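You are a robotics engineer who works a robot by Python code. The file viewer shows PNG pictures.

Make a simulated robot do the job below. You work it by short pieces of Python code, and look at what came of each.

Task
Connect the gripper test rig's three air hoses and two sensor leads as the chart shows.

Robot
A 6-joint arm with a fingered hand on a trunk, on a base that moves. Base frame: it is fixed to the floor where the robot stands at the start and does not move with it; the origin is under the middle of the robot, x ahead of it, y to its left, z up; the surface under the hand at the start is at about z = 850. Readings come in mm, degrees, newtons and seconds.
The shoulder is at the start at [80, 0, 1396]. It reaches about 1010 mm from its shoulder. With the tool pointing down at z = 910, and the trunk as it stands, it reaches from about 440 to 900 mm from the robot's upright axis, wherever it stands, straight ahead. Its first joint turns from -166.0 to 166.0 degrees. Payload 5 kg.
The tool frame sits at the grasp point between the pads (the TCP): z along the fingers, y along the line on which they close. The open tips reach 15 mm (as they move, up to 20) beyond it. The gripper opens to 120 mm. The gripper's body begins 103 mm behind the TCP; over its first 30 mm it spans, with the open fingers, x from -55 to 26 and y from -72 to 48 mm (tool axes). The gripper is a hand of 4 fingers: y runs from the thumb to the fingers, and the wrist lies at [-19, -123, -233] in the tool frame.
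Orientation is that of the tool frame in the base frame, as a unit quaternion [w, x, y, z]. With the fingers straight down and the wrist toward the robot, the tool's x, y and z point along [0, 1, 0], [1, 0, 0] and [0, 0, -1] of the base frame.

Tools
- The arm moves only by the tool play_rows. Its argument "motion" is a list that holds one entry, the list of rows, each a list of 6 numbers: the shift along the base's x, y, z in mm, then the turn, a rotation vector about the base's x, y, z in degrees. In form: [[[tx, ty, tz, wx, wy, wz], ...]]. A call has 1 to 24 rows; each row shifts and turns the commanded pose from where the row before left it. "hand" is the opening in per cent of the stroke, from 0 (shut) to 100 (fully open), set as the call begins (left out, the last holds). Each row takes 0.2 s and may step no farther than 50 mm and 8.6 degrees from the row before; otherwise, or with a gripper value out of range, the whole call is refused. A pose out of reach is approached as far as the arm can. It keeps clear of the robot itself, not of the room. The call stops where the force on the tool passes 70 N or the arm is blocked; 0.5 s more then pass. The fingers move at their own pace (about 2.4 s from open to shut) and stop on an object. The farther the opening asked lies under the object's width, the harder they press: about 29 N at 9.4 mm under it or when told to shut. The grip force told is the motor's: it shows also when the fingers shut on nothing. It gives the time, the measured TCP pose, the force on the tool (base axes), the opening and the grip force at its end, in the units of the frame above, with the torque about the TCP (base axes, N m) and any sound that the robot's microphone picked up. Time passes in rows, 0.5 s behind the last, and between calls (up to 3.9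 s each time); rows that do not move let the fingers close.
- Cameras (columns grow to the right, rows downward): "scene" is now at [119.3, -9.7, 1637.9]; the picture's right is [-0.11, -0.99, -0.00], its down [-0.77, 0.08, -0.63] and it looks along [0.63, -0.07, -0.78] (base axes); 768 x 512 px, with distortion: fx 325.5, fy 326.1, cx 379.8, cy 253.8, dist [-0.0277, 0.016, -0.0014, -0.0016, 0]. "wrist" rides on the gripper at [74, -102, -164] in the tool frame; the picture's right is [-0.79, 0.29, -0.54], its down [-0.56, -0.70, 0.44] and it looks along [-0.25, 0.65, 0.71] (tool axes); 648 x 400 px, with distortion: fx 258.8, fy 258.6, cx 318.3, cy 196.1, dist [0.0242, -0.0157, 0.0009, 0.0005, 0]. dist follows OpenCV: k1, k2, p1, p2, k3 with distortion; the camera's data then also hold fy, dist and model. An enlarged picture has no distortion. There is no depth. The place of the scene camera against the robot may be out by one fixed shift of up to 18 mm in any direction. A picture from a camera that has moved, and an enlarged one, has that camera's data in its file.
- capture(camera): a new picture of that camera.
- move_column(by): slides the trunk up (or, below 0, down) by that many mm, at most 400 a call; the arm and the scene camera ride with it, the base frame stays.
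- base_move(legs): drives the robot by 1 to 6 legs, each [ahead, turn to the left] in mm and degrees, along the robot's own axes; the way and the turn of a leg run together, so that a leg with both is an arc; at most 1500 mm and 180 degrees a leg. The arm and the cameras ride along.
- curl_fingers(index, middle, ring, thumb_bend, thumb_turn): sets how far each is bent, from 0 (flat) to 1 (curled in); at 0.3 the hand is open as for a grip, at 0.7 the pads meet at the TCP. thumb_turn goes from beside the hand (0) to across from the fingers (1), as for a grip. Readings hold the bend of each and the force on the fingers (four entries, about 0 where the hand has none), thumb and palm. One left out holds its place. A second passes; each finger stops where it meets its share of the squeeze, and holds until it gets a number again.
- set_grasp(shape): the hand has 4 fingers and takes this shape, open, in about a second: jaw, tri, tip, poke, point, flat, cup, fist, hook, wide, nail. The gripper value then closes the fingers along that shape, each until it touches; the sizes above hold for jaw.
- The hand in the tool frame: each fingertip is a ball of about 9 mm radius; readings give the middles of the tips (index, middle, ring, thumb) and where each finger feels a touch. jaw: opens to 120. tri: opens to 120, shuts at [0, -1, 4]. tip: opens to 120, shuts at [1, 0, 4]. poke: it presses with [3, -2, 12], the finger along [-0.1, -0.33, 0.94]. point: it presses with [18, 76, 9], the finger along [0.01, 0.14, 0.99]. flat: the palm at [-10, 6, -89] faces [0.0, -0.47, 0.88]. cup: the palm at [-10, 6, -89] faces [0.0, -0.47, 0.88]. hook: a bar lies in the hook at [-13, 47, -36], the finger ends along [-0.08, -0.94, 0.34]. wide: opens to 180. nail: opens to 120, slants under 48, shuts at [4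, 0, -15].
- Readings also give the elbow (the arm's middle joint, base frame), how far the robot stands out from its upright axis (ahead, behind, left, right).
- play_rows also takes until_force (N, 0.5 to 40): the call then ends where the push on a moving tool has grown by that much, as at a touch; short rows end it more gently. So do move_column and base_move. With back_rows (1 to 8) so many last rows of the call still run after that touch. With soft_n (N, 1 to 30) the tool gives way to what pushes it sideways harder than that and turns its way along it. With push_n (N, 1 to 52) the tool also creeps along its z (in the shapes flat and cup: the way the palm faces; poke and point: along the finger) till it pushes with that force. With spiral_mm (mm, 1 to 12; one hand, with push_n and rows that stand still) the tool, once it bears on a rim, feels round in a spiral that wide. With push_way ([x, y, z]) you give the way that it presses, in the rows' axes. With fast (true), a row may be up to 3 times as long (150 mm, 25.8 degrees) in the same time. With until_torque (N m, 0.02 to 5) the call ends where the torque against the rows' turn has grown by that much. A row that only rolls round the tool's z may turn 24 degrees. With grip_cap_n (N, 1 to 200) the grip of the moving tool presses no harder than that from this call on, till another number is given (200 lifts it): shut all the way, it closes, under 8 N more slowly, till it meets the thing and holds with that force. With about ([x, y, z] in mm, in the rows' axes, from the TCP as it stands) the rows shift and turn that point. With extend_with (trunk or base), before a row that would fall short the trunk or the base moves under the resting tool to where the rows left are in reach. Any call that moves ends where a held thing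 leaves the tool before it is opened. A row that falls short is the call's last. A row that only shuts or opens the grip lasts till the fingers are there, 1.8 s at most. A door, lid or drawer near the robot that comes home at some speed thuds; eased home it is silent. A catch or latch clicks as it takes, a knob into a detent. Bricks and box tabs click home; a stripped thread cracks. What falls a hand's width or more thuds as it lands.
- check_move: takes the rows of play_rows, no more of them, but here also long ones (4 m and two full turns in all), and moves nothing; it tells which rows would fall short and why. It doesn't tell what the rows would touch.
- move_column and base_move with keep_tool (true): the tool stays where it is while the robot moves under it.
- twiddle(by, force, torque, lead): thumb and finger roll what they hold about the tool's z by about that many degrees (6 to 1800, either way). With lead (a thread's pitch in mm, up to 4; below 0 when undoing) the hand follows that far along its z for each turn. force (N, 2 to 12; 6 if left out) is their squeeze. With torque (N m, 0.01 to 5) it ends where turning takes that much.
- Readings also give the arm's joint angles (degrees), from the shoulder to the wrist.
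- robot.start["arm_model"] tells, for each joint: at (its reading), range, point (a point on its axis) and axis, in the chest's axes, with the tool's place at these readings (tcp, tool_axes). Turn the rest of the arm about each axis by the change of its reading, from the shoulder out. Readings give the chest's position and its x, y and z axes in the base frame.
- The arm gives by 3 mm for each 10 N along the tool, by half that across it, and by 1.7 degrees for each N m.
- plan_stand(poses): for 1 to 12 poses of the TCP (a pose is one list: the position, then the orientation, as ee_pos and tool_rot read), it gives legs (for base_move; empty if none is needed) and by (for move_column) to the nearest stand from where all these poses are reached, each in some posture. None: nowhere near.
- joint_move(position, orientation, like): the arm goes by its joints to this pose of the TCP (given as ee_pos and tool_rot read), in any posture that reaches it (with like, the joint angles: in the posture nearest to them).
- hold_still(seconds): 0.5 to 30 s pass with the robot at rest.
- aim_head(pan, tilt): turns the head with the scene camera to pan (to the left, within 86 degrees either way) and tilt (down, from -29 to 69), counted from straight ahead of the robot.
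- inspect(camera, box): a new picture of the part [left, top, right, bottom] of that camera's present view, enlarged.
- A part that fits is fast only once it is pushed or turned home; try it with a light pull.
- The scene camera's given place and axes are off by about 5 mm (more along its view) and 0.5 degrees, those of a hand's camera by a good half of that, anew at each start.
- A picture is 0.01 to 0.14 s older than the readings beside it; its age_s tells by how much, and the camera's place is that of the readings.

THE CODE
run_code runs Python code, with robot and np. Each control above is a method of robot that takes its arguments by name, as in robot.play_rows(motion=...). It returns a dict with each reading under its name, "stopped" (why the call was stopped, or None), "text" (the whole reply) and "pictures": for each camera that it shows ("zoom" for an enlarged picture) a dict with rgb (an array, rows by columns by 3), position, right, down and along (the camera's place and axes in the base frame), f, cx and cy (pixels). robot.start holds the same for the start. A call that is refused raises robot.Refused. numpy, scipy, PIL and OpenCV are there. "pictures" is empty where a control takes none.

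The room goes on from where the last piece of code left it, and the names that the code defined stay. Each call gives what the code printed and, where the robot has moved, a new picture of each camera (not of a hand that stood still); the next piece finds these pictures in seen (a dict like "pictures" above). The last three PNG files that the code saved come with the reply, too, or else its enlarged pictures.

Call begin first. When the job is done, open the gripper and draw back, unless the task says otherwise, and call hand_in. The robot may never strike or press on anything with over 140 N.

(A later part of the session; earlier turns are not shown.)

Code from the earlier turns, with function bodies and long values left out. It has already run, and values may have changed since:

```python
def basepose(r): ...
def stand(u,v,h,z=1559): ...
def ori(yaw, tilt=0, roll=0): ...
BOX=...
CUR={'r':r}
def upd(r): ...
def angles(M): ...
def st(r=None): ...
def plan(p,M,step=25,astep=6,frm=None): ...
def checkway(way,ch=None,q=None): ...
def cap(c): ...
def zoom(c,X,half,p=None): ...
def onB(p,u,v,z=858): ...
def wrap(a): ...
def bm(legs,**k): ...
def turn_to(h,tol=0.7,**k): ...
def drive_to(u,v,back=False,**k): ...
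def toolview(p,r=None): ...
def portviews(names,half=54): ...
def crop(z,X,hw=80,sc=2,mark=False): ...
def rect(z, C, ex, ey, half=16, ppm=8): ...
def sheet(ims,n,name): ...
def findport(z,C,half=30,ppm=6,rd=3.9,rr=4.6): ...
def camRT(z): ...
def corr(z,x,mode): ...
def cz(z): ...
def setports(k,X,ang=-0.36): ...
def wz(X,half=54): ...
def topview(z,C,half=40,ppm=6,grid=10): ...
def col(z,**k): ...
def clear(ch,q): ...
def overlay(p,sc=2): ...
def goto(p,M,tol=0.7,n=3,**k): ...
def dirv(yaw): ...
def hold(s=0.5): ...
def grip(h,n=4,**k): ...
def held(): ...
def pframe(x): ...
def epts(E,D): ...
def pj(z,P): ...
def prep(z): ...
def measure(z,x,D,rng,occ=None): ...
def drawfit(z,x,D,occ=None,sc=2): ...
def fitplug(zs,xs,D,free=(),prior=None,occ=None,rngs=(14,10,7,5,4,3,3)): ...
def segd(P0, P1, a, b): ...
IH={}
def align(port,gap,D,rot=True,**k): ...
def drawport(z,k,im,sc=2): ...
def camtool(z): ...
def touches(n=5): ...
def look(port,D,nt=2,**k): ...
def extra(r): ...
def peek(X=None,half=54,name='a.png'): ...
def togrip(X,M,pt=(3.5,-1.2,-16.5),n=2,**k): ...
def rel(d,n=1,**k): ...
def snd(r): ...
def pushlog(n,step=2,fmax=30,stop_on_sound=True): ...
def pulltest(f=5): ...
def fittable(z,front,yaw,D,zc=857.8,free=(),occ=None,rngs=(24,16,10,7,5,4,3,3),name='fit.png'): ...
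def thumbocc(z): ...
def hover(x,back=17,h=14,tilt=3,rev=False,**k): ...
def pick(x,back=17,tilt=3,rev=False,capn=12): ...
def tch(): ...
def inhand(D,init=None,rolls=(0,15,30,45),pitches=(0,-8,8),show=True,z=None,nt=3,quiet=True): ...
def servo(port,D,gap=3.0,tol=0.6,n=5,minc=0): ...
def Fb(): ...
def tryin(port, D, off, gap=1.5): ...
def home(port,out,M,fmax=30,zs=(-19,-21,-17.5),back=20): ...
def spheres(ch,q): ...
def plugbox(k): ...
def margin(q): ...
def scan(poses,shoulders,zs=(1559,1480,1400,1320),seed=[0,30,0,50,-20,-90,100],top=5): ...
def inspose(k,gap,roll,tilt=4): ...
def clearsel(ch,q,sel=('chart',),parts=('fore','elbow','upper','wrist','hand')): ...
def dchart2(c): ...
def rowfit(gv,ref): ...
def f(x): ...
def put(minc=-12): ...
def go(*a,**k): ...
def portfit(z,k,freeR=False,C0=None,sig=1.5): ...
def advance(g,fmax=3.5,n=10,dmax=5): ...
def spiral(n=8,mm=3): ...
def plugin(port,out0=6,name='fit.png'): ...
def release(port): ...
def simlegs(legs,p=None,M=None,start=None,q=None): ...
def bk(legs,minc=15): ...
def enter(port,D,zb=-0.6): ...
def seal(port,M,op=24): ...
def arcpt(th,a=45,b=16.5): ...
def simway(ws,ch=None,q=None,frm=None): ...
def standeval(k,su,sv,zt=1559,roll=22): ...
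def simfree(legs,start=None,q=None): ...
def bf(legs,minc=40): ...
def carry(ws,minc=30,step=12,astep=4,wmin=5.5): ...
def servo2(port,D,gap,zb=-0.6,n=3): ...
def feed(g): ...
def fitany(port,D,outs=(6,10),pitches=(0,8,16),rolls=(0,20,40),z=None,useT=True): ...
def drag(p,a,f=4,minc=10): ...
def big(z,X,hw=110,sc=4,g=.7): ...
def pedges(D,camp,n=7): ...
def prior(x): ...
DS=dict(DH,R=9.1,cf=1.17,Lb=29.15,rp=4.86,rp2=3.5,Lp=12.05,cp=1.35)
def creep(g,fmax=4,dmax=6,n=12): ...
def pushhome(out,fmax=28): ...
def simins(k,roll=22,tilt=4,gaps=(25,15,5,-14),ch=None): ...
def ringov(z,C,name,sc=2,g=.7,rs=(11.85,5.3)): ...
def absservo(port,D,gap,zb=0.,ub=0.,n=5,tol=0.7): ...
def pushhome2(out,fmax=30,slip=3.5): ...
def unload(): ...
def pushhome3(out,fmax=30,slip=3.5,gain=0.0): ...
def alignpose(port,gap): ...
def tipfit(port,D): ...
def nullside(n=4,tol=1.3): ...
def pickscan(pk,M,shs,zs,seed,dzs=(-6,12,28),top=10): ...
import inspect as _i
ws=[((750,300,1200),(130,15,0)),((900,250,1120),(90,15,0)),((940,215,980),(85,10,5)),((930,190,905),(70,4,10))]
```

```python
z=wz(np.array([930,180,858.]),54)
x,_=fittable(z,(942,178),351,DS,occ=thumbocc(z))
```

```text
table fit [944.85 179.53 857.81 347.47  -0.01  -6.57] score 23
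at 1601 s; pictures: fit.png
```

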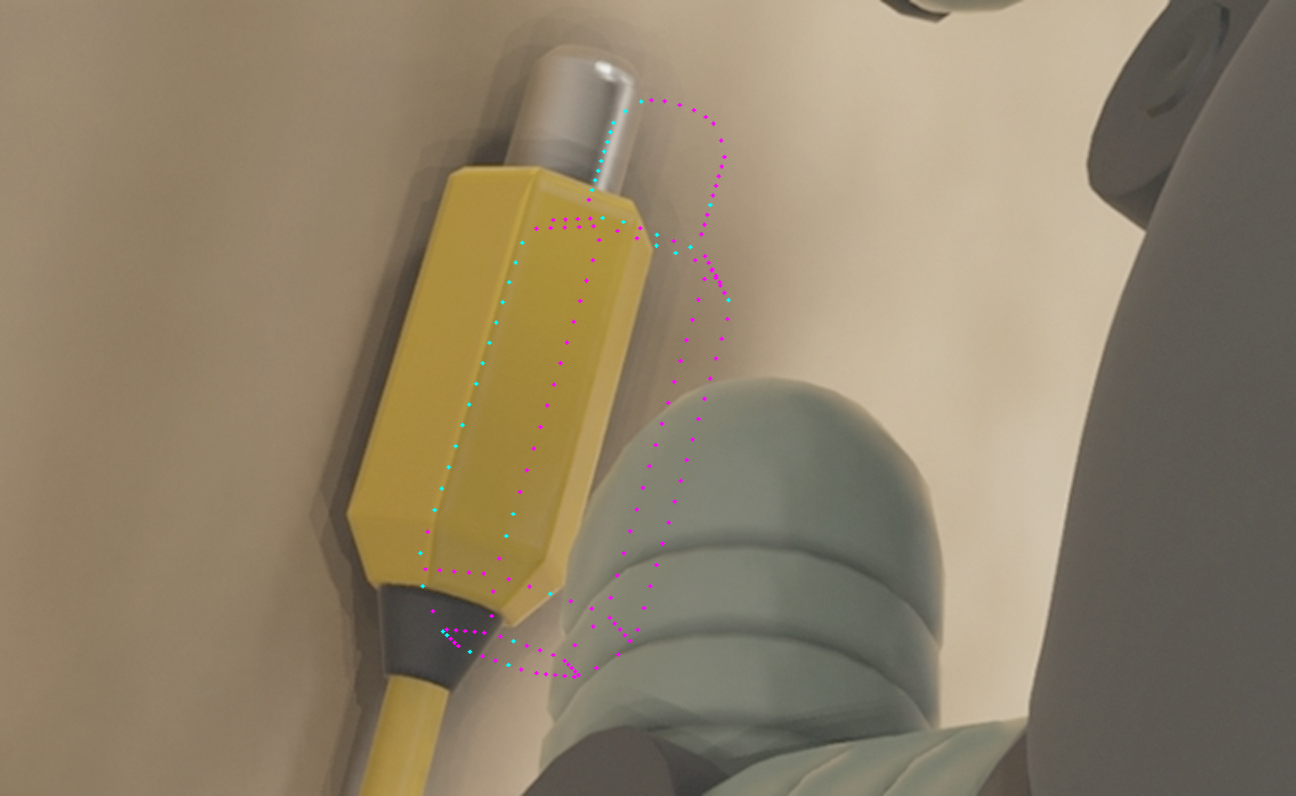

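```python
x,_=fittable(z,(951,185),348,DS,occ=thumbocc(z))
```

```text
table fit [948.08 186.68 857.98 349.64   0.29  -1.26] score 83
at 1601 s; pictures: fit.png
```

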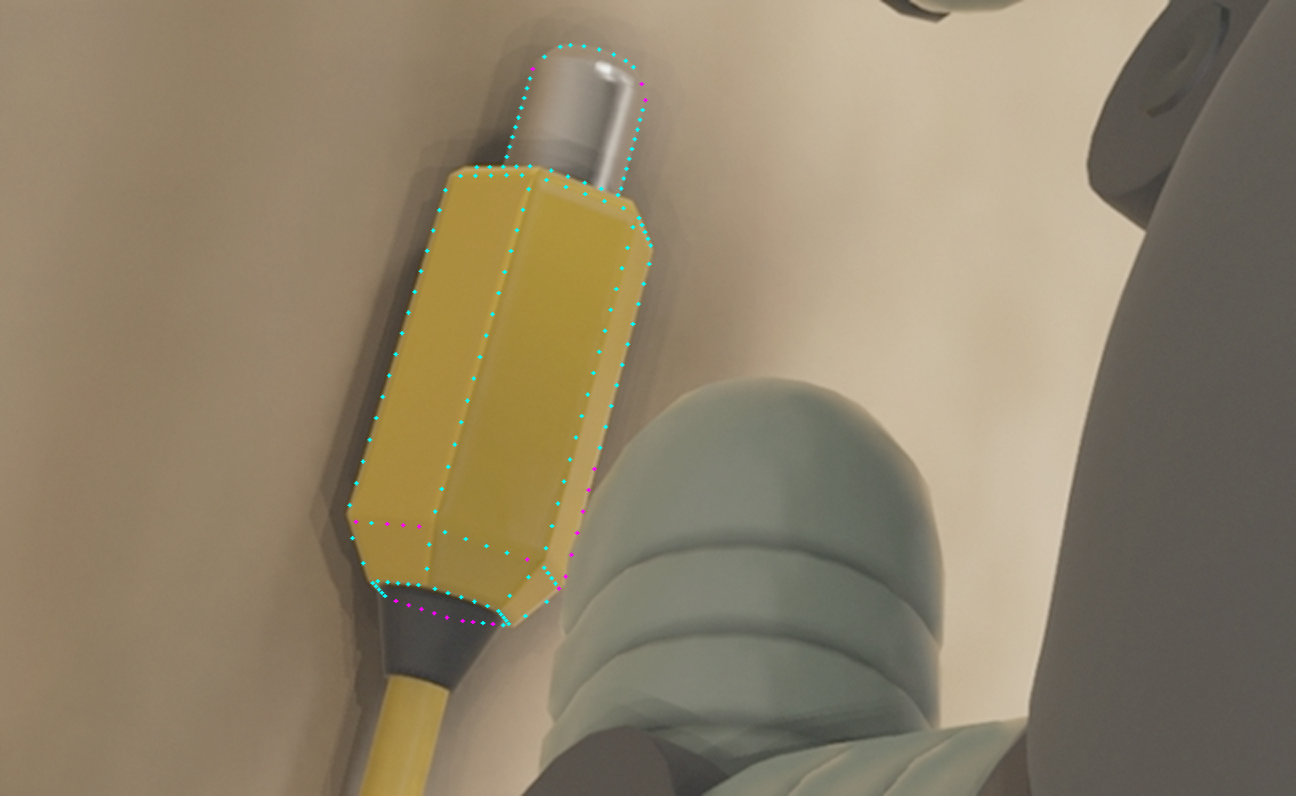

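```python
M=ori(x[3],4,0);X=np.array([x[0],x[1],858])-18*dirv(x[3]);pk=X-M@np.array([3.5,-1,-15.5]);print(pk)
ws=[((930,190,880),(45,4,10)),((pk[0],pk[1],872),(10,4,8)),((pk[0],pk[1],865),(x[3],4,0)),((pk[0],pk[1],838),(x[3],4,0))]
_=simway(ws)
```

```text
[927.82 189.37 842.29]
(930, 190, 880) (45, 4, 10) (46, 'fore', 'chart') 0.0 5 [-25.   8.   0.  83. -27. -97. 109.] hose 541
(np.float64(927.8196522733307), np.float64(189.3693108987535), 872) (10, 4, 8) (44, 'fore', 'chart') 0.0 6 [ -24.   17.    0.   69.  -20. -107.  143.] hose 539
(np.float64(927.8196522733307), np.float64(189.3693108987535), 865) (np.float64(349.63849310219626), 4, 0) (50, 'tip', 'table') 0.0 7 [ -23.   29.    0.   46.  -14. -110.  164.] hose 540
(np.float64(927.8196522733307), np.float64(189.3693108987535), 838) (np.float64(349.63849310219626), 4, 0) (23, 'tip', 'table') 0.0 6 [ -23.   33.    0.   35.  -14. -102.  166.] hose 543
at 1601 s; pictures: none, as the robot has not moved
```

```python
for p,a in ws[:2]:
    go(p=p,M=ori(*a),minc=20,step=15)
hover(x,back=18,h=22,tilt=4,n=1)
z=wz(np.array([935,188,858.]),54)
x2,_=fittable(z,x[:2],x[3],DS,occ=thumbocc(z))
```

```text
clr (46, 'fore', 'chart') p [931.85 189.26 878.6 ] ytr [45.12  4.13  9.74] F [ 0.14 -0.01  0.4 ] w 30.5 gf 0.1 q [-25.   8.   0.  83. -27. -97. 110.] base [ 596.4 -226.3   40.2] cz 1557.5 stop None
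clr (44, 'fore', 'chart') p [926.7  189.53 873.4 ] ytr [9.93 4.07 8.05] F [0.59 0.39 0.5 ] w 30.5 gf 0.1 q [ -24.   17.    0.   69.  -20. -108.  143.] base [ 596.4 -226.3   40.2] cz 1557.5 stop None
pinch err [0.73 0.56 1.65]
p [925.87 190.93 865.4 ] ytr [-10.55   3.69   0.01] F [ 0.01  0.14 -0.1 ] w 30.5 gf 0.2 q [ -23.   30.    0.   45.  -14. -110.  164.] base [ 596.4 -226.3   40.2] cz 1557.5 stop None
table fit [948.49 188.51 858.03 349.92  -0.07  -0.22] score 75
at 1606 s; pictures: scene, wrist, fit.png
```

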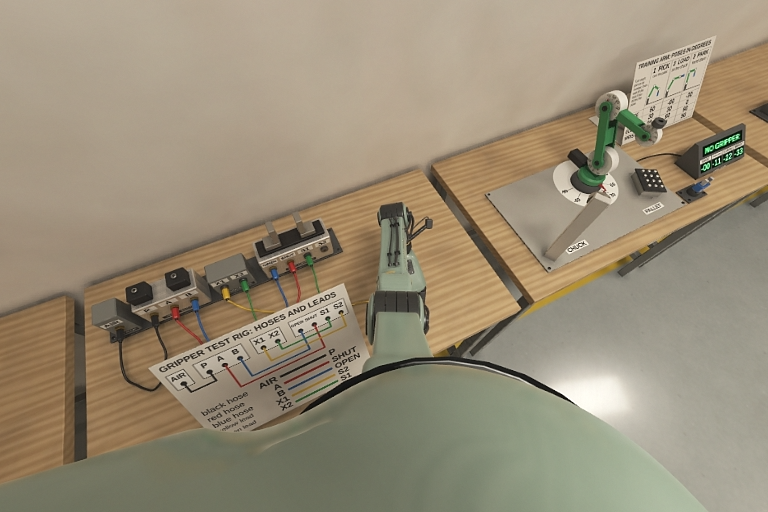

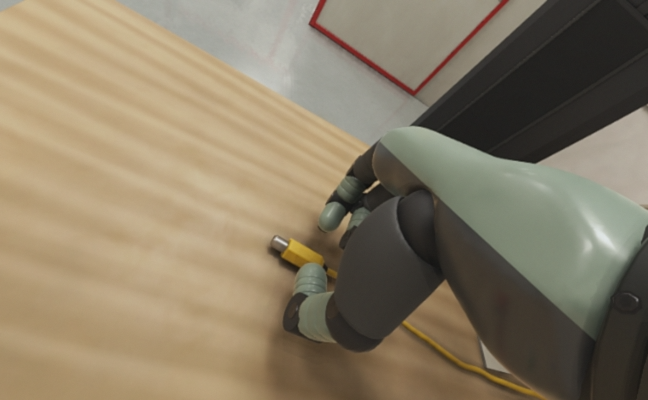

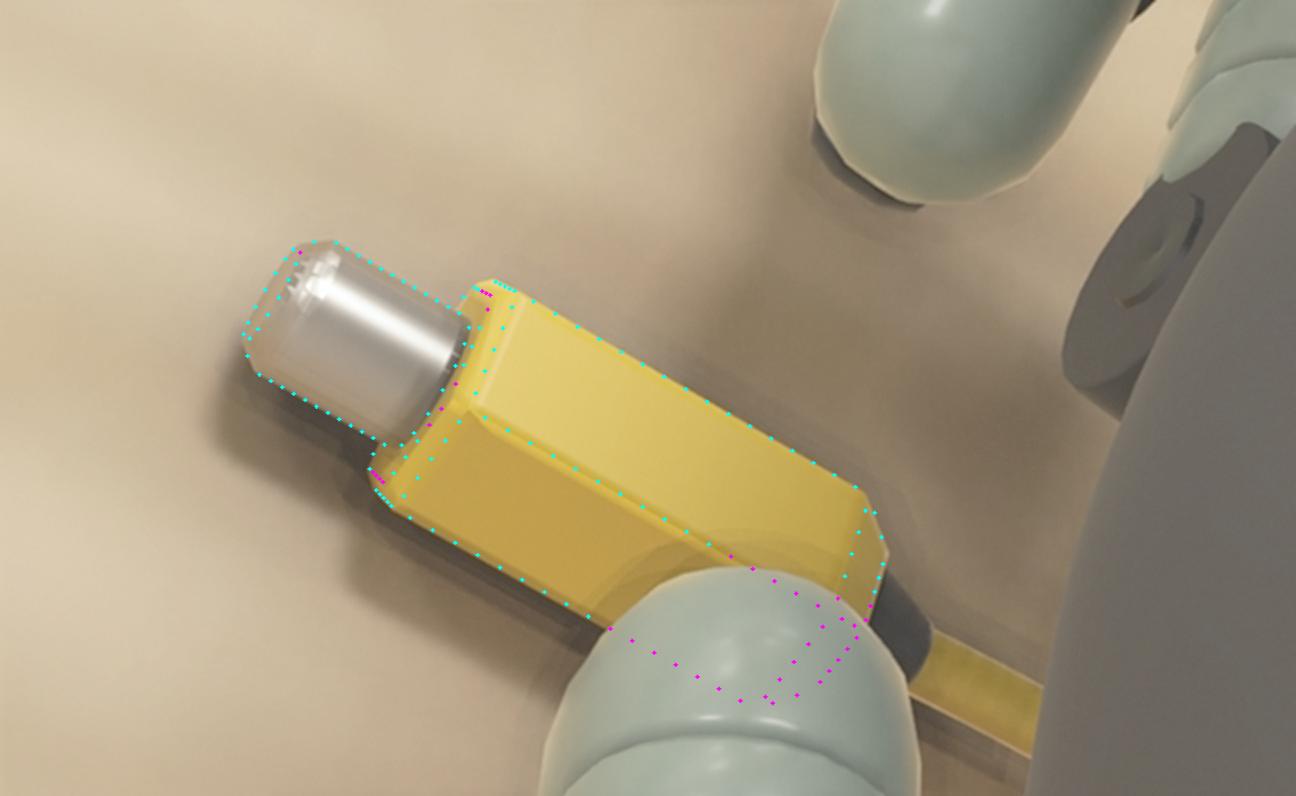

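```python
pick(x2,back=18,tilt=4,capn=12)
z=peek()
```

```text
pinch err [ 0.21 -1.24  0.6 ]
p [925.38 191.03 850.7 ] ytr [-10.03   3.69  -0.01] F [0.78 0.02 1.2 ] w 30.5 gf 0.0 q [ -23.   31.    0.   40.  -14. -106.  164.] base [ 596.4 -226.3   40.2] cz 1557.5 stop None
clr (22, 'tip', 'table') p [925.86 190.79 843.7 ] ytr [-10.03   3.69  -0.01] F [-0.01  0.92  1.6 ] w 31.4 gf 0.0 q [ -23.   32.    0.   37.  -14. -104.  165.] base [ 596.4 -226.3   40.2] cz 1557.5 stop stopped in row 8: the force on the tool changed by as much as was asked; the commanded pose now lies on the row's line, as far along as the tool got
[1.4, 0.1, 0.0, 0.0, 0.0, 0.0] [[7.4, 20.2, -5.4], None, None, None]
w 13.3 gf 5.0 ff [5.5, 0.0, 0.0, 0.0, 5.0, 0.0] tips [[4.7, 14.0, -15.0], [-11.0, -2.7, -66.9], [2.5, -18.5, -16.9]] F [ 0.11 -0.43  2.5 ] None
w 12.3 gf 11.8 ff [11.9, 0.0, 0.0, 0.0, 11.1, 0.0] tips [[4.5, 13.7, -15.6], [-10.3, -3.1, -68.4], [2.5, -18.5, -16.9]] F [0.08 0.21 1.5 ] None
[[4.7, 7.3, -14.2], None, None, [3.1, -11.4, -13.5]]
p [927.1  191.34 842.8 ] ytr [-10.03   3.69  -0.01] F [0.08 0.21 1.5 ] w 12.3 gf 11.8 q [ -23.   32.    0.   36.  -14. -103.  165.] base [ 596.4 -226.3   40.2] cz 1557.5 stop None
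clr (33, 'tip', 'table') p [925.66 188.89 858.9 ] ytr [-10.03   3.69  -0.01] F [0.24 0.34 0.1 ] w 11.8 gf 11.6 q [ -23.   30.    0.   43.  -14. -108.  164.] base [ 596.4 -226.3   40.2] cz 1557.5 stop None
[10.6, 0.0, 0.0, 0.1, 9.6, 0.0] [[4.7, 7.0, -14.0], None, None, [2.7, -11.9, -13.8]]
at 1615 s; pictures: scene, wrist, a.png
```

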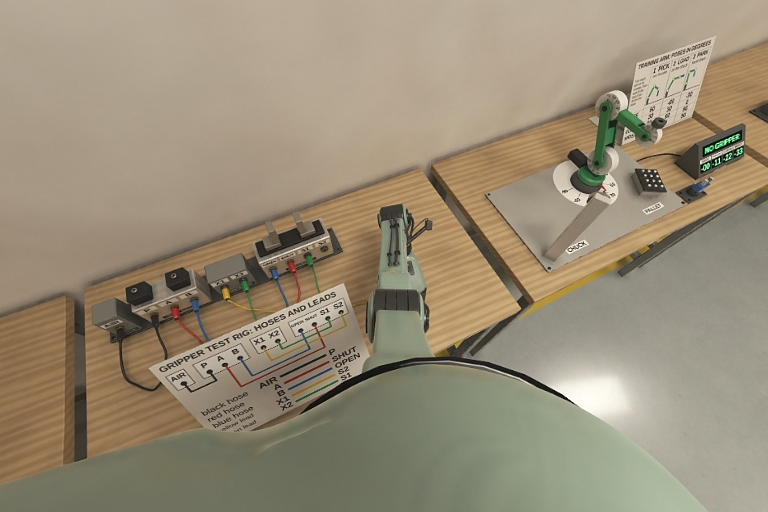

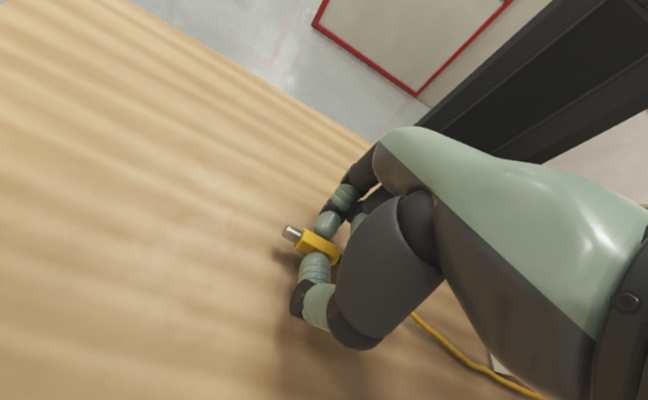

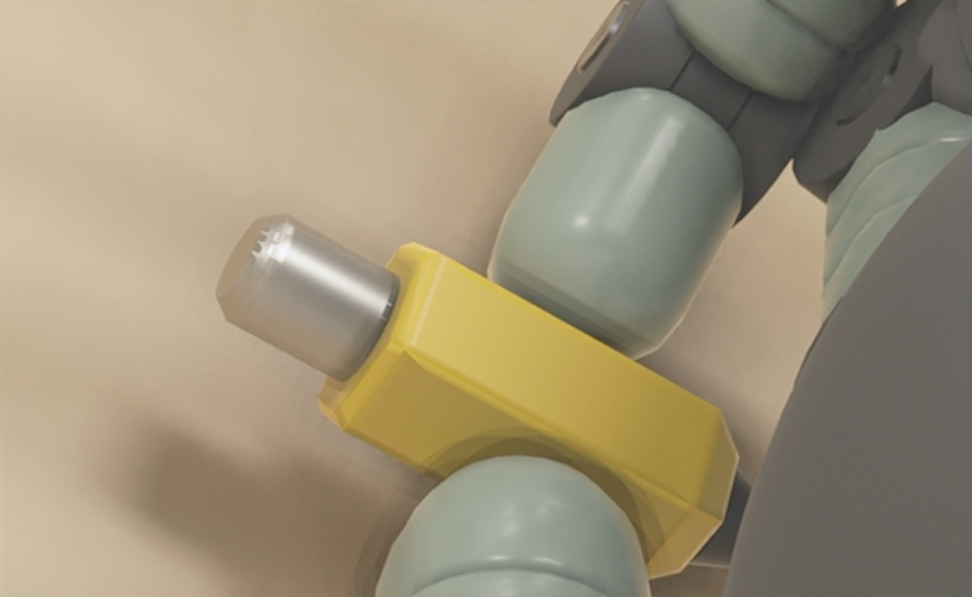

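```python
ws=[((922,200,868),(10,4,8)),((905,230,880),(45,4,12)),((880,265,900),(80,4,18))]
frm,q=simway(ws)
u,v,h=basepose(CUR['r'])
for tgt in [(935,-300),(944,-300)]:
    d=np.array(tgt)-[u,v];a=np.degrees(np.arctan2(d[1],d[0]))
    legs=[[0,a-h],[np.linalg.norm(d),0],[0,122-a]]
    print(legs,simlegs(legs,p=frm[0],M=frm[1],q=q))
    simins('S2',ch=stand(*tgt,122,1558))
```

```text
(922, 200, 868) (10, 4, 8) (44, 'fore', 'chart') 0.0 7 [ -25.   19.    0.   66.  -20. -106.  145.] hose 531
(905, 230, 880) (45, 4, 12) (24, 'fore', 'chart') 0.0 5 [-29.  12.   0.  79. -24. -97. 114.] hose 504
(880, 265, 900) (80, 4, 18) (23, 'fore', 'chart') 0.0 6 [-28.   9.   0.  87. -18. -88.  79.] hose 470
[[0, np.float64(-52.48370561297134)], [np.float64(346.5265545897321), 0], [0, np.float64(134.28370561297135)]] {'end': array([ 935., -300.,  122.]), 'clear': (36, 'fore', 'chart'), 'ikerr': 0.0, 'leg': 373, 'margin': 16, 'q': array([ 24.,  13.,   0.,  81., -19., -97., 108.])}
25 err 0.0 chart 13 (13, 'fore', 'chart') [ 13.  32.   0.  51. -15. -85. 113.]
15 err 0.0 chart 19 (11, 'finger', 'plugS1') [ 13.  35.   0.  47. -15. -84. 113.]
5 err 0.0 chart 26 (8, 'finger', 'plugS1') [ 14.  37.   0.  43. -15. -82. 113.]
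-14 err 0.0 chart 44 (8, 'finger', 'plugS1') [ 14.  43.   0.  32. -16. -77. 114.]
[[0, np.float64(-52.17494964259762)], [np.float64(355.32566884258557), 0], [0, np.float64(133.9749496425976)]] {'end': array([ 944., -300.,  122.]), 'clear': (36, 'fore', 'chart'), 'ikerr': 0.0, 'leg': 368, 'margin': 16, 'q': array([ 23.,  14.,   0.,  81., -19., -97., 109.])}
25 err 0.0 chart 15 (15, 'fore', 'chart') [ 12.  33.   0.  50. -15. -85. 114.]
15 err 0.0 chart 22 (11, 'finger', 'plugS1') [ 12.  35.   0.  46. -15. -83. 114.]
5 err 0.0 chart 28 (8, 'finger', 'plugS1') [ 13.  38.   0.  41. -15. -81. 114.]
-14 err 0.0 chart 47 (8, 'finger', 'plugS1') [ 13.  44.   0.  30. -16. -76. 115.]
at 1615 s; pictures: none, as the robot has not moved
```

```python
for su in (860,900,940,980):
    for sv in (-260,-240,-220,-200):
        print(su,sv,standeval('S2',su,sv),standeval('S2',su,sv,roll=28))
print(BOX)
```

```text
860 -260 None [22, 47, 34, 61, 21, 47]
860 -240 [10, 51, 30, 40, 33, 39] [17, 54, 31, 42, 38, 39]
860 -220 [5, 58, 27, 26, 44, 34] [13, 61, 28, 31, 47, 34]
860 -200 [1, 64, 25, 17, 52, 30] [10, 66, 26, 25, 55, 31]
900 -260 None None
900 -240 [18, 47, 31, 57, 22, 43] [25, 50, 32, 54, 31, 41]
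900 -220 [12, 54, 28, 38, 38, 35] [21, 57, 29, 43, 43, 36]
900 -200 [8, 60, 26, 28, 47, 31] [18, 63, 27, 36, 51, 32]
940 -260 None None
940 -240 None [34, 45, 34, 76, 14, 49]
940 -220 [21, 48, 30, 54, 28, 39] [30, 53, 30, 55, 36, 38]
940 -200 [17, 55, 27, 42, 40, 33] [27, 59, 28, 48, 45, 34]
980 -260 None None
980 -240 None None
980 -220 None [39, 46, 33, 73, 23, 44]
980 -200 [27, 48, 28, 58, 29, 37] [37, 53, 29, 61, 38, 37]
{'sol': ([200, 432, 850], [360, 490, 1002]), 'jaws': ([595, 446, 850], [712, 488, 1047]), 'wall': ([-3000, 650, 0], [4000, 900, 3000]), 'air': ([103, 424, 850], [166, 490, 975]), 'valve': ([192, 424, 850], [368, 495, 968]), 'sens': ([395, 424, 850], [510, 490, 955]), 'grip': ([537, 423, 850], [768, 500, 978]), 'plate': ([75, 418, 850], [795, 520, 860]), 'nb': ([-1250, 0, 800], [-100, 650, 900]), 'plugAIR': ([np.float64(126.6), np.float64(378.2), np.float64(904.0)], [np.float64(142.6), np.float64(416.2), np.float64(918.0)]), 'plugP': ([np.float64(216.59822347705233), np.float64(378.0), np.float64(904.0)], [np.float64(232.59822347705233), np.float64(416.0), np.float64(918.0)]), 'table': ([-1300, 0, 800], [2600, 650, 850]), 'nbR': ([1320, 20, 850], [1900, 600, 1300]), 'plugOPEN': ([np.float64(558.9011460320035), np.float64(377.07503084166615), np.float64(903.6397622416931)], [np.float64(574.9011460320035), np.float64(415.07503084166615), np.float64(917.6397622416931)]), 'plugSHUT': ([np.float64(613.9010095698039), np.float64(377.2525121764601), np.float64(903.9397622416931)], [np.float64(629.9010095698039), np.float64(415.2525121764601), np.float64(917.9397622416931)]), 'plugA': ([np.float64(271.8018655599644), np.float64(378.2210383491163), np.float64(903.7397622416931)], [np.float64(287.8018655599644), np.float64(416.2210383491163), np.float64(917.7397622416931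)]), 'plugB': ([np.float64(326.0017290977649), np.float64(378.29851968391023), np.float64(903.6397622416932)], [np.float64(342.0017290977649), np.float64(416.29851968391023), np.float64(917.6397622416932)]), 'plugX1': ([np.float64(413.7), np.float64(378.4), np.float64(903.4)], [np.float64(429.7), np.float64(416.4), np.float64(917.4)]), 'plugS1': ([np.float64(669.3), np.float64(377.0), np.float64(903.9)], [np.float64(685.3), np.float64(415.0), np.float64(917.9)]), 'plugX2': ([np.float64(468.9), np.float64(377.3), np.float64(903.6)], [np.float64(484.9), np.float64(415.3), np.float64(917.6)])}
at 1615 s; pictures: none, as the robot has not moved
```

```python
ws=[((922,200,868),(10,4,8)),((915,228,880),(45,4,14)),((895,262,900),(80,4,20))]
frm,q=simway(ws)
carry(ws,minc=20,wmin=4.5)
u,v,h=basepose(CUR['r']);tgt=(935,-287)
d=np.array(tgt)-[u,v];a=np.degrees(np.arctan2(d[1],d[0]))
legs=[[0,a-h],[np.linalg.norm(d),0],[0,85-a]]
print(legs,simlegs(legs))
z=peek()
```

```text
(922, 200, 868) (10, 4, 8) (44, 'fore', 'chart') 0.0 7 [ -25.   19.    0.   66.  -20. -106.  145.] hose 531
(915, 228, 880) (45, 4, 14) (36, 'fore', 'chart') 0.0 6 [-27.  11.   0.  80. -23. -96. 112.] hose 514
(895, 262, 900) (80, 4, 20) (38, 'fore', 'chart') 0.0 6 [-25.  10.   0.  86. -16. -88.  76.] hose 485
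clr (44, 'fore', 'chart') p [922.78 199.92 868.  ] ytr [10.07  4.25  7.85] F [ 0.29  0.12 -1.1 ] w 11.8 gf 11.6 q [ -26.   19.    0.   66.  -20. -106.  145.] base [ 596.4 -226.3   40.2] cz 1557.5 stop None
   w 11.8 [10.5, 0.0, 0.0, 0.0, 9.5, 0.1] [[4.9, 6.9, -14.6], None, None, [2.5, -10.7, -14.3]]
clr (36, 'fore', 'chart') p [914.83 228.58 878.2 ] ytr [44.91  3.81 14.14] F [0.72 0.24 0.  ] w 11.8 gf 12.9 q [-27.  12.   0.  79. -23. -96. 112.] base [ 596.4 -226.3   40.2] cz 1557.5 stop None
   w 11.8 [10.3, 0.0, 0.1, 0.0, 9.4, 0.0] [[5.3, 7.2, -13.7], None, None, [3.2, -10.9, -13.9]]
clr (38, 'fore', 'chart') p [897.74 264.66 900.6 ] ytr [80.55  4.52 19.7 ] F [ 0.16 -0.79 -0.5 ] w 9.1 gf 11.9 q [-25.  10.   0.  86. -16. -88.  76.] base [ 596.4 -226.3   40.2] cz 1557.5 stop None
   w 9.1 [10.1, 0.1, 0.0, 0.0, 10.4, 0.0] [[5.3, 6.0, -12.7], None, None, [2.9, -10.5, -13.2]]
[[0, np.float64(-50.3675195111906)], [np.float64(343.99537604431913), 0], [0, np.float64(95.16751951119059)]] {'end': array([ 935., -287.,   85.]), 'clear': (54, 'fore', 'chart'), 'ikerr': 0.0, 'leg': 363, 'margin': 16, 'q': array([-16.,  10.,   0.,  86., -18., -98., 111.])}
at 1621 s; pictures: scene, wrist, a.png
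```

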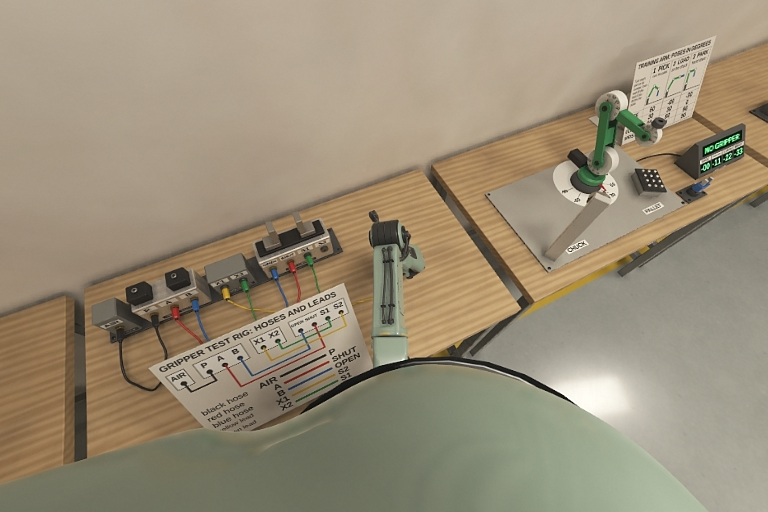

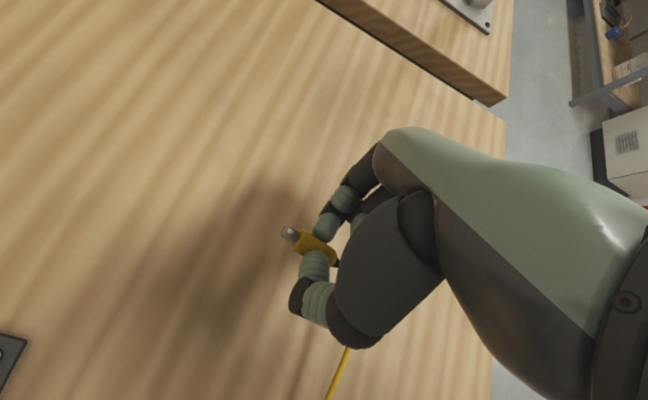

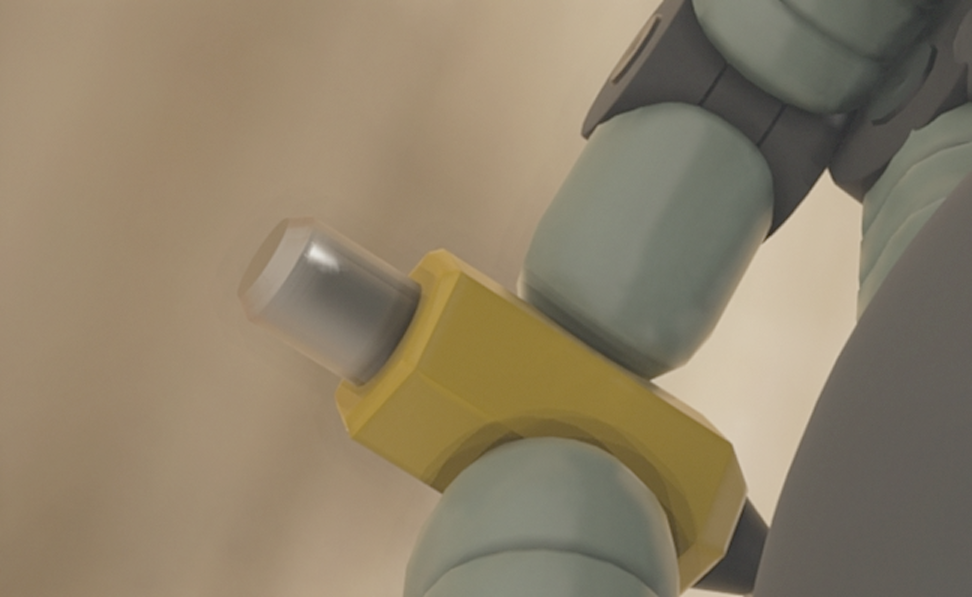

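```python
bk([legs[0]]);turn_to(a,keep_tool=True);tch()
u,v,h=basepose(CUR['r']);L=float(np.array([tgt[0]-u,tgt[1]-v])@dirv(h)[:2]);print(L)
bk([[L,0]]);tch()
bk([[0,85-basepose(CUR['r'])[2]]]);tch()
upd(robot.aim_head(pan=15,tilt=50))
simins('S2',roll=24)
```

```text
{'end': array([ 596., -226.,  -10.]), 'clear': (54, 'fore', 'chart'), 'ikerr': 0.0, 'leg': 592, 'margin': 24, 'q': array([-79.,  18.,   0.,  74., -16., -85.,  81.])}
p [923.05 245.61 901.1 ] ytr [76.84  4.35 19.8 ] F [-0.95  0.63  0.6 ] w 8.2 gf 11.9 q [-80.  18.   0.  74. -16. -86.  82.] base [ 597.2 -225.6  -13.5] cz 1557.5 stop None
   w 8.2 [10.1, 0.0, 0.0, 0.0, 11.5, 0.1] [[3.3, 4.6, -9.9], None, None, [1.3, -9.8, -9.7]]
339.6033105685951
{'end': array([ 935., -289.,  -11.]), 'clear': (75, 'finger', 'table'), 'ikerr': 0.0, 'leg': 365, 'margin': 20, 'q': array([-115.,   24.,    0.,   66.,  -17.,  -94.,  119.])}
p [921.71 247.9  900.  ] ytr [76.84  4.31 20.05] F [-0.88  0.55  0.3 ] w 7.7 gf 11.5 q [-115.   24.    0.   66.  -17.  -94.  119.] base [ 930.4 -286.1  -10.7] cz 1557.9 stop None
   w 7.7 [9.9, 0.1, 0.0, 0.0, 11.3, 0.0] [[2.6, 5.2, -10.4], None, None, [1.9, -10.4, -8.8]]
{'end': array([ 930., -286.,   85.]), 'clear': (75, 'finger', 'table'), 'ikerr': 0.0, 'leg': 364, 'margin': 15, 'q': array([-13.,   7.,   0.,  89., -17., -99., 111.])}
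p [934.41 248.12 901.1 ] ytr [75.25  4.25 20.04] F [-0.78 -0.02  0.6 ] w 7.4 gf 11.6 q [-13.   7.   0.  90. -17. -99. 111.] base [ 928.1 -286.8   83.8] cz 1558.3 stop None
   w 7.4 [9.5, 0.0, 0.0, 0.1, 11.0, 0.1] [[3.5, 4.9, -10.2], None, None, [1.2, -10.2, -9.0]]
25 err 0.0 chart 20 (16, 'finger', 'plugS1') [-30.  30.   0.  55. -13. -87. 117.]
15 err 0.0 chart 26 (11, 'finger', 'plugS1') [-29.  32.   0.  51. -13. -86. 117.]
5 err 0.0 chart 31 (9, 'finger', 'plugS1') [-29.  34.   0.  48. -13. -84. 117.]
-14 err 0.0 chart 45 (9, 'finger', 'plugS1') [-28.  39.   0.  39. -13. -80. 117.]
at 1654 s; pictures: scene, wrist
```

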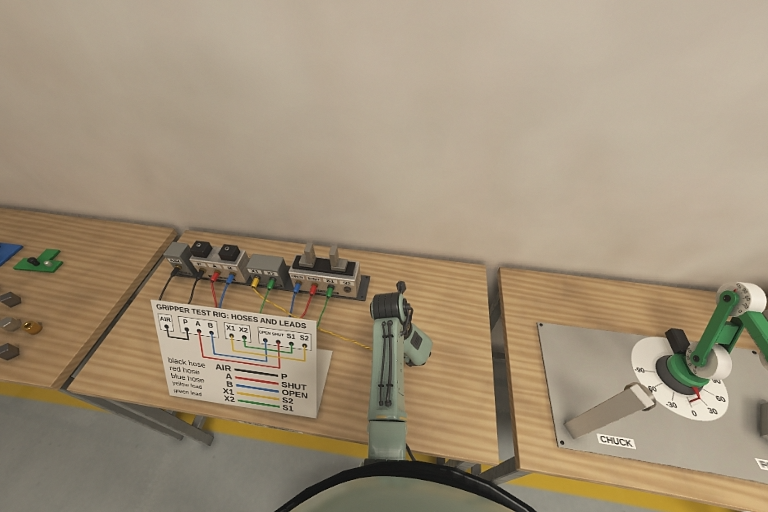

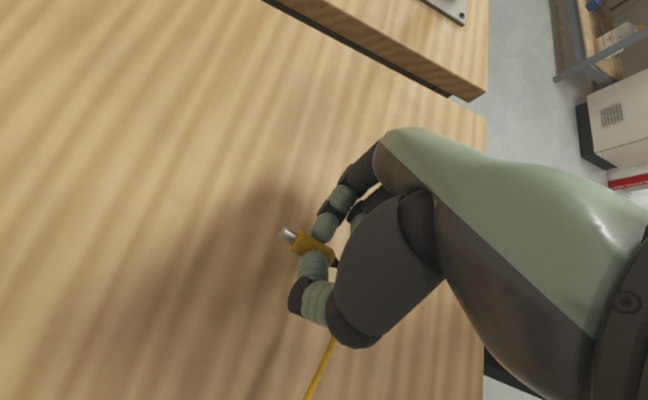

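```python
p1=inspose('S2',20,24)[0]+[0,0,25];print(p1)
ws=[((870,300,905),(82,4,22)),((790,345,920),(88,4,24)),(tuple(p1),(90,4,24))]
_=simway(ws)
z=peek()
```

```text
[728.73 360.15 921.65]
(870, 300, 905) (82, 4, 22) (78, 'finger', 'table') 0.0 3 [-18.  15.   0.  80. -15. -97. 110.] hose 453
(790, 345, 920) (88, 4, 24) (56, 'fore', 'chart') 0.0 3 [-24.  24.   0.  69. -13. -94. 111.] hose 368
(np.float64(728.7286391440928), np.float64(360.14817399362863), np.float64(921.6531915601574)) (90, 4, 24) (33, 'tip', 'plugS1') 0.0 4 [-29.  30.   0.  59. -13. -91. 115.] hose 305
at 1654 s; pictures: a.png
```

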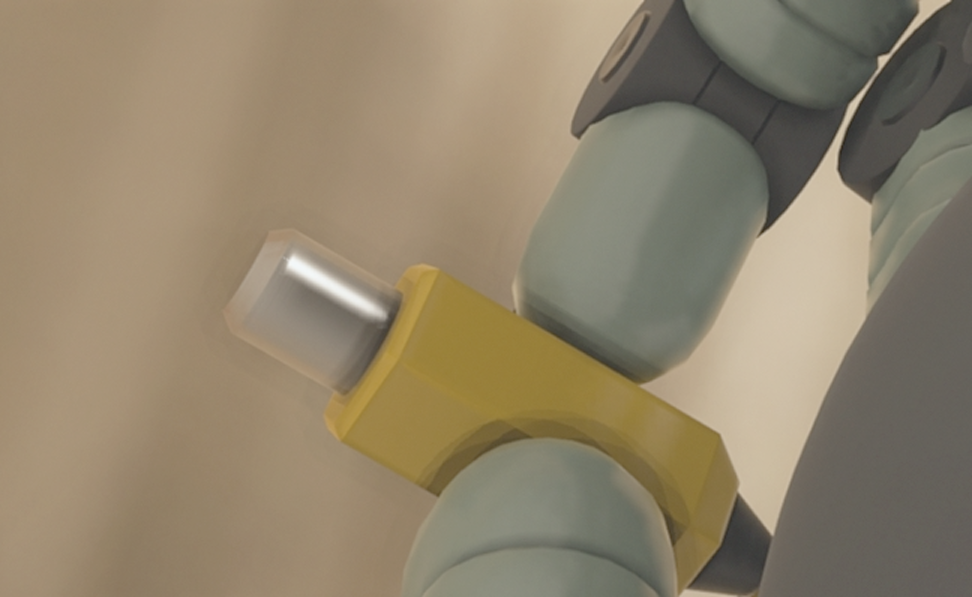

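```python
carry(ws,minc=25,wmin=4.5,step=10)
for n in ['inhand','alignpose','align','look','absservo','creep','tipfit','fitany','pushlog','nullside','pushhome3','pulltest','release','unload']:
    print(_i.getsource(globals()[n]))
```

```text
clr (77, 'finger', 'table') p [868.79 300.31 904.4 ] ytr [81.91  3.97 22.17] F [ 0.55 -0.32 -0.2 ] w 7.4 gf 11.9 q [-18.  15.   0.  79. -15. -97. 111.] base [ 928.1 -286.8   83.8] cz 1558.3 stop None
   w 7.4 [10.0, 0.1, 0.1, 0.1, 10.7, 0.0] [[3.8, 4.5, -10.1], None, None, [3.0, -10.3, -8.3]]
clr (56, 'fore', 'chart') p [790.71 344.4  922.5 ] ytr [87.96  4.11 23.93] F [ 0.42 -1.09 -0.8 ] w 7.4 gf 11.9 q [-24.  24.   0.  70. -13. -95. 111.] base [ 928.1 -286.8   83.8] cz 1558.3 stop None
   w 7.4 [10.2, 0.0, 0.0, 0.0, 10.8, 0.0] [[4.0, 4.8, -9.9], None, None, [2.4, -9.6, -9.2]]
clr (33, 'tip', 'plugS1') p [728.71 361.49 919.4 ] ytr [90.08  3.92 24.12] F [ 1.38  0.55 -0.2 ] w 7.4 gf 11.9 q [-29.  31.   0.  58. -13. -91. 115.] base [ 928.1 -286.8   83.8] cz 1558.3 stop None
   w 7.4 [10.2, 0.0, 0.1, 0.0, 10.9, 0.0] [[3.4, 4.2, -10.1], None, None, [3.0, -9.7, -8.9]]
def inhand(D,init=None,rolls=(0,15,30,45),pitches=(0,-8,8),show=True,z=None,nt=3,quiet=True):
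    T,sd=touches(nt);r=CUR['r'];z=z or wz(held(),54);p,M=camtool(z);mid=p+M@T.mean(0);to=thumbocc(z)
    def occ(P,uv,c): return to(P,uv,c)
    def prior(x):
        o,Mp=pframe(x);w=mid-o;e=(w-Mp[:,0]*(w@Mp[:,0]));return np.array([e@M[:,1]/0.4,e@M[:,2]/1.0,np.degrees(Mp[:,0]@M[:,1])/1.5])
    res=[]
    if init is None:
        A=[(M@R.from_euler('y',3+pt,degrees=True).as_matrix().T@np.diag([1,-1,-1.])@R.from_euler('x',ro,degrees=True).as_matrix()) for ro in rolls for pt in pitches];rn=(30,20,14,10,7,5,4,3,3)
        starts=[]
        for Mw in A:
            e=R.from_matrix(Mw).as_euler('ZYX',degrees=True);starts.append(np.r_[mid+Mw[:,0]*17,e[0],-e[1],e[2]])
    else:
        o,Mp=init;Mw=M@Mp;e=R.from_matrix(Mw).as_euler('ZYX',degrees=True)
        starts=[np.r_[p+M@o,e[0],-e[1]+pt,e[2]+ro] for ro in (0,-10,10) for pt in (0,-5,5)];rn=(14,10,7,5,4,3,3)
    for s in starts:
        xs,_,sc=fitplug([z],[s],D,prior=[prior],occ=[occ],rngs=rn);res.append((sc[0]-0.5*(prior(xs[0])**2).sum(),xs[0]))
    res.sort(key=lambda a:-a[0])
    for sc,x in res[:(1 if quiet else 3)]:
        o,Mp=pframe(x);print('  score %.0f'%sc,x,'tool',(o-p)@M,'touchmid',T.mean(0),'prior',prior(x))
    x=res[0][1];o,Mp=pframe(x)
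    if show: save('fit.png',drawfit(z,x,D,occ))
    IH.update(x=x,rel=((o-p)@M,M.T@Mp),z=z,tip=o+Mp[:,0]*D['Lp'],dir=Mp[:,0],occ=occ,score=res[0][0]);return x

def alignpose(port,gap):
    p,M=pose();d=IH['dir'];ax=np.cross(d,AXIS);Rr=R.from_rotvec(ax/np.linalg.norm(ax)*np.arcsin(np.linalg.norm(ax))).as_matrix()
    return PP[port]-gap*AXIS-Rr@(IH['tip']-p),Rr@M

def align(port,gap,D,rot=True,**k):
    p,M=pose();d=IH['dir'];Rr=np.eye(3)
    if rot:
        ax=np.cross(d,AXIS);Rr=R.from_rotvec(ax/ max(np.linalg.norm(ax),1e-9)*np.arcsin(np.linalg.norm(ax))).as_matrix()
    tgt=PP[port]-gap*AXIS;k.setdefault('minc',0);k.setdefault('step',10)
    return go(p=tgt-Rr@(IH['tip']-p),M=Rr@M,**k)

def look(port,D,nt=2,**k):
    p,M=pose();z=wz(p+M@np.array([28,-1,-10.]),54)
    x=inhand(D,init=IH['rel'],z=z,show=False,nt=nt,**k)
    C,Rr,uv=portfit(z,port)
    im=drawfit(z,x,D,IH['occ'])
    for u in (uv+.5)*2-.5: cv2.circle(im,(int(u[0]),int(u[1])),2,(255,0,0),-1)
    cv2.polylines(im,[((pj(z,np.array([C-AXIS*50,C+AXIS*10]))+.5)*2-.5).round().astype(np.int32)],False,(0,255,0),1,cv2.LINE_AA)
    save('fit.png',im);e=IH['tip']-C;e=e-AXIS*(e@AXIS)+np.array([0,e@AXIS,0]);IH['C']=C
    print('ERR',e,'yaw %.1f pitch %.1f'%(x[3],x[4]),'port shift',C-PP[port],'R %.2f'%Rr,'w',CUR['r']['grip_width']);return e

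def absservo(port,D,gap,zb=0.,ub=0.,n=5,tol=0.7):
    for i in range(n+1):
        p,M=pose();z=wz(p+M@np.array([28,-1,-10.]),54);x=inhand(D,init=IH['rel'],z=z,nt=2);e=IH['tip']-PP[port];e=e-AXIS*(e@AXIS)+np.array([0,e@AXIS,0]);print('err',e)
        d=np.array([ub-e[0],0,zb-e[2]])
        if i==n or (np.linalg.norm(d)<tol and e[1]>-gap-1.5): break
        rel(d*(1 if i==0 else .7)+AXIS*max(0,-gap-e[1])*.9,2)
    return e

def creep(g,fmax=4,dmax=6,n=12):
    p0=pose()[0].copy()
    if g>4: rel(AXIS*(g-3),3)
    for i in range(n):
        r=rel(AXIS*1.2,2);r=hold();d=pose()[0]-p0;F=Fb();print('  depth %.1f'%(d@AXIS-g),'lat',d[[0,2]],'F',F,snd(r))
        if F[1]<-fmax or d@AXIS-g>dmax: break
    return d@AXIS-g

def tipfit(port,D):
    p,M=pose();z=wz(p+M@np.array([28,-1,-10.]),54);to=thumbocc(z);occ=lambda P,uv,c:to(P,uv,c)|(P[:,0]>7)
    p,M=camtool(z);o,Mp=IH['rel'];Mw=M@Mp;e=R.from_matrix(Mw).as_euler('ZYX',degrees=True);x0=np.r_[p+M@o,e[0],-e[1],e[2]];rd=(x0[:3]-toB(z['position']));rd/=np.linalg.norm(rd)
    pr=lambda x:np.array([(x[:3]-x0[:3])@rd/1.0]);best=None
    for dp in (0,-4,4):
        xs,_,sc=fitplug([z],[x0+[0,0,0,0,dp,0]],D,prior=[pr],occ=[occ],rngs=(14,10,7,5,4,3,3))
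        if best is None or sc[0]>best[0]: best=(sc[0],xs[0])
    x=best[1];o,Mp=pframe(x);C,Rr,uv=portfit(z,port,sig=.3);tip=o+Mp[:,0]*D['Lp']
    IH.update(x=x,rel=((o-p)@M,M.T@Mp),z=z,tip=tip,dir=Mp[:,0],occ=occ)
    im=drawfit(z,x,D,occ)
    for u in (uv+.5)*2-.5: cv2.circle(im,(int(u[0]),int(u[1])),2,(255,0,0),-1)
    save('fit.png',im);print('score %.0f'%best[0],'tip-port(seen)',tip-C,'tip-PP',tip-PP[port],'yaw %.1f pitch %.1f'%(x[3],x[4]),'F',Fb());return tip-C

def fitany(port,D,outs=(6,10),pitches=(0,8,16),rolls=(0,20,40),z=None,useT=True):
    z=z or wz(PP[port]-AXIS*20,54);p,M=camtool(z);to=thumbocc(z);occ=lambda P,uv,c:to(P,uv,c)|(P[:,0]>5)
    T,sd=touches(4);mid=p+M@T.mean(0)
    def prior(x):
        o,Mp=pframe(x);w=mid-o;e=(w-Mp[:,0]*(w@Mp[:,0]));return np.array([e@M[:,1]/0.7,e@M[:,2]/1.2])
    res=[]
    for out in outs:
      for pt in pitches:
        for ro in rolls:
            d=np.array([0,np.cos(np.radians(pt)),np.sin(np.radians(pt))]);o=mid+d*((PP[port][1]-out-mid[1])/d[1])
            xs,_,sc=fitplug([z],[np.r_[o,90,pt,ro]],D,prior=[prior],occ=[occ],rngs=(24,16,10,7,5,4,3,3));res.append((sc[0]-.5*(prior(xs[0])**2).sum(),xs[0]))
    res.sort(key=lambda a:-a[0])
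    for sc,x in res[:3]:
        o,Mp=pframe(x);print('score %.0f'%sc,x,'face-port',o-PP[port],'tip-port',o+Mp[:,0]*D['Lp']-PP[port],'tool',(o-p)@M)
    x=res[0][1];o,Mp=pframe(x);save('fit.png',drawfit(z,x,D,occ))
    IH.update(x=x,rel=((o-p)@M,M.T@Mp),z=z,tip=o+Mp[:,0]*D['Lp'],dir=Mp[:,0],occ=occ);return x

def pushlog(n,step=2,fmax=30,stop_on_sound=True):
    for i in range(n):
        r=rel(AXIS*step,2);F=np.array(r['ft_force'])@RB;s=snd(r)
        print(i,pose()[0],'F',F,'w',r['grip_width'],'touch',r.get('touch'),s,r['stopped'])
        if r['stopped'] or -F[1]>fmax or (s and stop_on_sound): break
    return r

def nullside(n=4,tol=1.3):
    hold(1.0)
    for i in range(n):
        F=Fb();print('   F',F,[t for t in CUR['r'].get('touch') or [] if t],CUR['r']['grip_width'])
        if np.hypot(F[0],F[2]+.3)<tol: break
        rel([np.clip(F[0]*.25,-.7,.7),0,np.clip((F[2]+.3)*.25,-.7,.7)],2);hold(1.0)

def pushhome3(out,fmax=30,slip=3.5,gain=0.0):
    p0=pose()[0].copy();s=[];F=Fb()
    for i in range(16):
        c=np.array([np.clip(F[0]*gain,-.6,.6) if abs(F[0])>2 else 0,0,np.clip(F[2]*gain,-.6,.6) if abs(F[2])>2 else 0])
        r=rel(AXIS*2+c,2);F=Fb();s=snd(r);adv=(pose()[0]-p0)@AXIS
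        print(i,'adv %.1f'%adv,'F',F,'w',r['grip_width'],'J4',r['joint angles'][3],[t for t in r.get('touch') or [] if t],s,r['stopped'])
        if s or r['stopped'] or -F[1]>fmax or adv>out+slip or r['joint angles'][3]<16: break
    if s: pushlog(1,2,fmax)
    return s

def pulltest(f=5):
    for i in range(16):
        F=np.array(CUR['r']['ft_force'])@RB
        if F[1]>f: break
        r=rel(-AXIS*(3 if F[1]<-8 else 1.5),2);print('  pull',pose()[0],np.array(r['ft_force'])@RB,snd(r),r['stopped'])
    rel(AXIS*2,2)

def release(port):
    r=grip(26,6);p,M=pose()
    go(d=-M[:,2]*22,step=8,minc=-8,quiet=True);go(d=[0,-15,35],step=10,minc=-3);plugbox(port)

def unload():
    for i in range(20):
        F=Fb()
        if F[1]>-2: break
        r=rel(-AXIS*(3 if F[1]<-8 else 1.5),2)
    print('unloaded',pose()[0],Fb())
at 1661 s; pictures: scene, wrist
```

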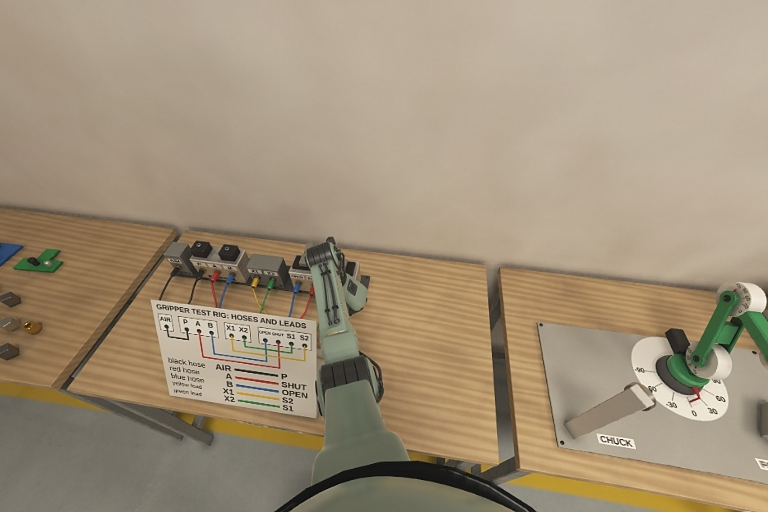

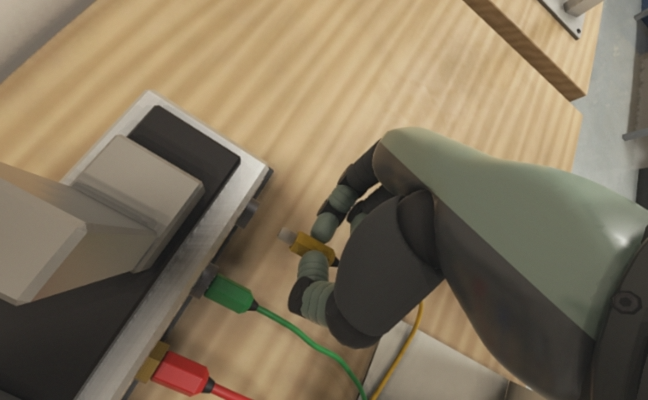

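```python
x=inhand(DS,quiet=False,pitches=(0,4,8,-4),rolls=(0,12,24,36,48),nt=5)
pa,Ma=alignpose('S2',20);print(pa, IH['tip'])
try: print(ytr(Ma))
except Exception as e: print(e)
```

```text
score 92 [730.25 380.87 928.59  91.2   -4.12  80.29] tool [20.81 -2.92 -7.28] touchmid [ 4.14 -2.6  -9.5 ] prior [1.17 0.14 0.35]
  score 92 [730.26 380.85 928.51  91.19  -4.23  80.26] tool [20.78 -2.87 -7.21] touchmid [ 4.14 -2.6  -9.5 ] prior [1.11 0.1  0.39]
  score 92 [730.25 380.87 928.57  91.17  -4.15  80.22] tool [20.81 -2.9  -7.25] touchmid [ 4.14 -2.6  -9.5 ] prior [1.18 0.12 0.38]
[730.27 364.79 900.25] [730.   392.79 927.74]
name 'ytr' is not defined
at 1663 s; pictures: scene, wrist, fit.png
```

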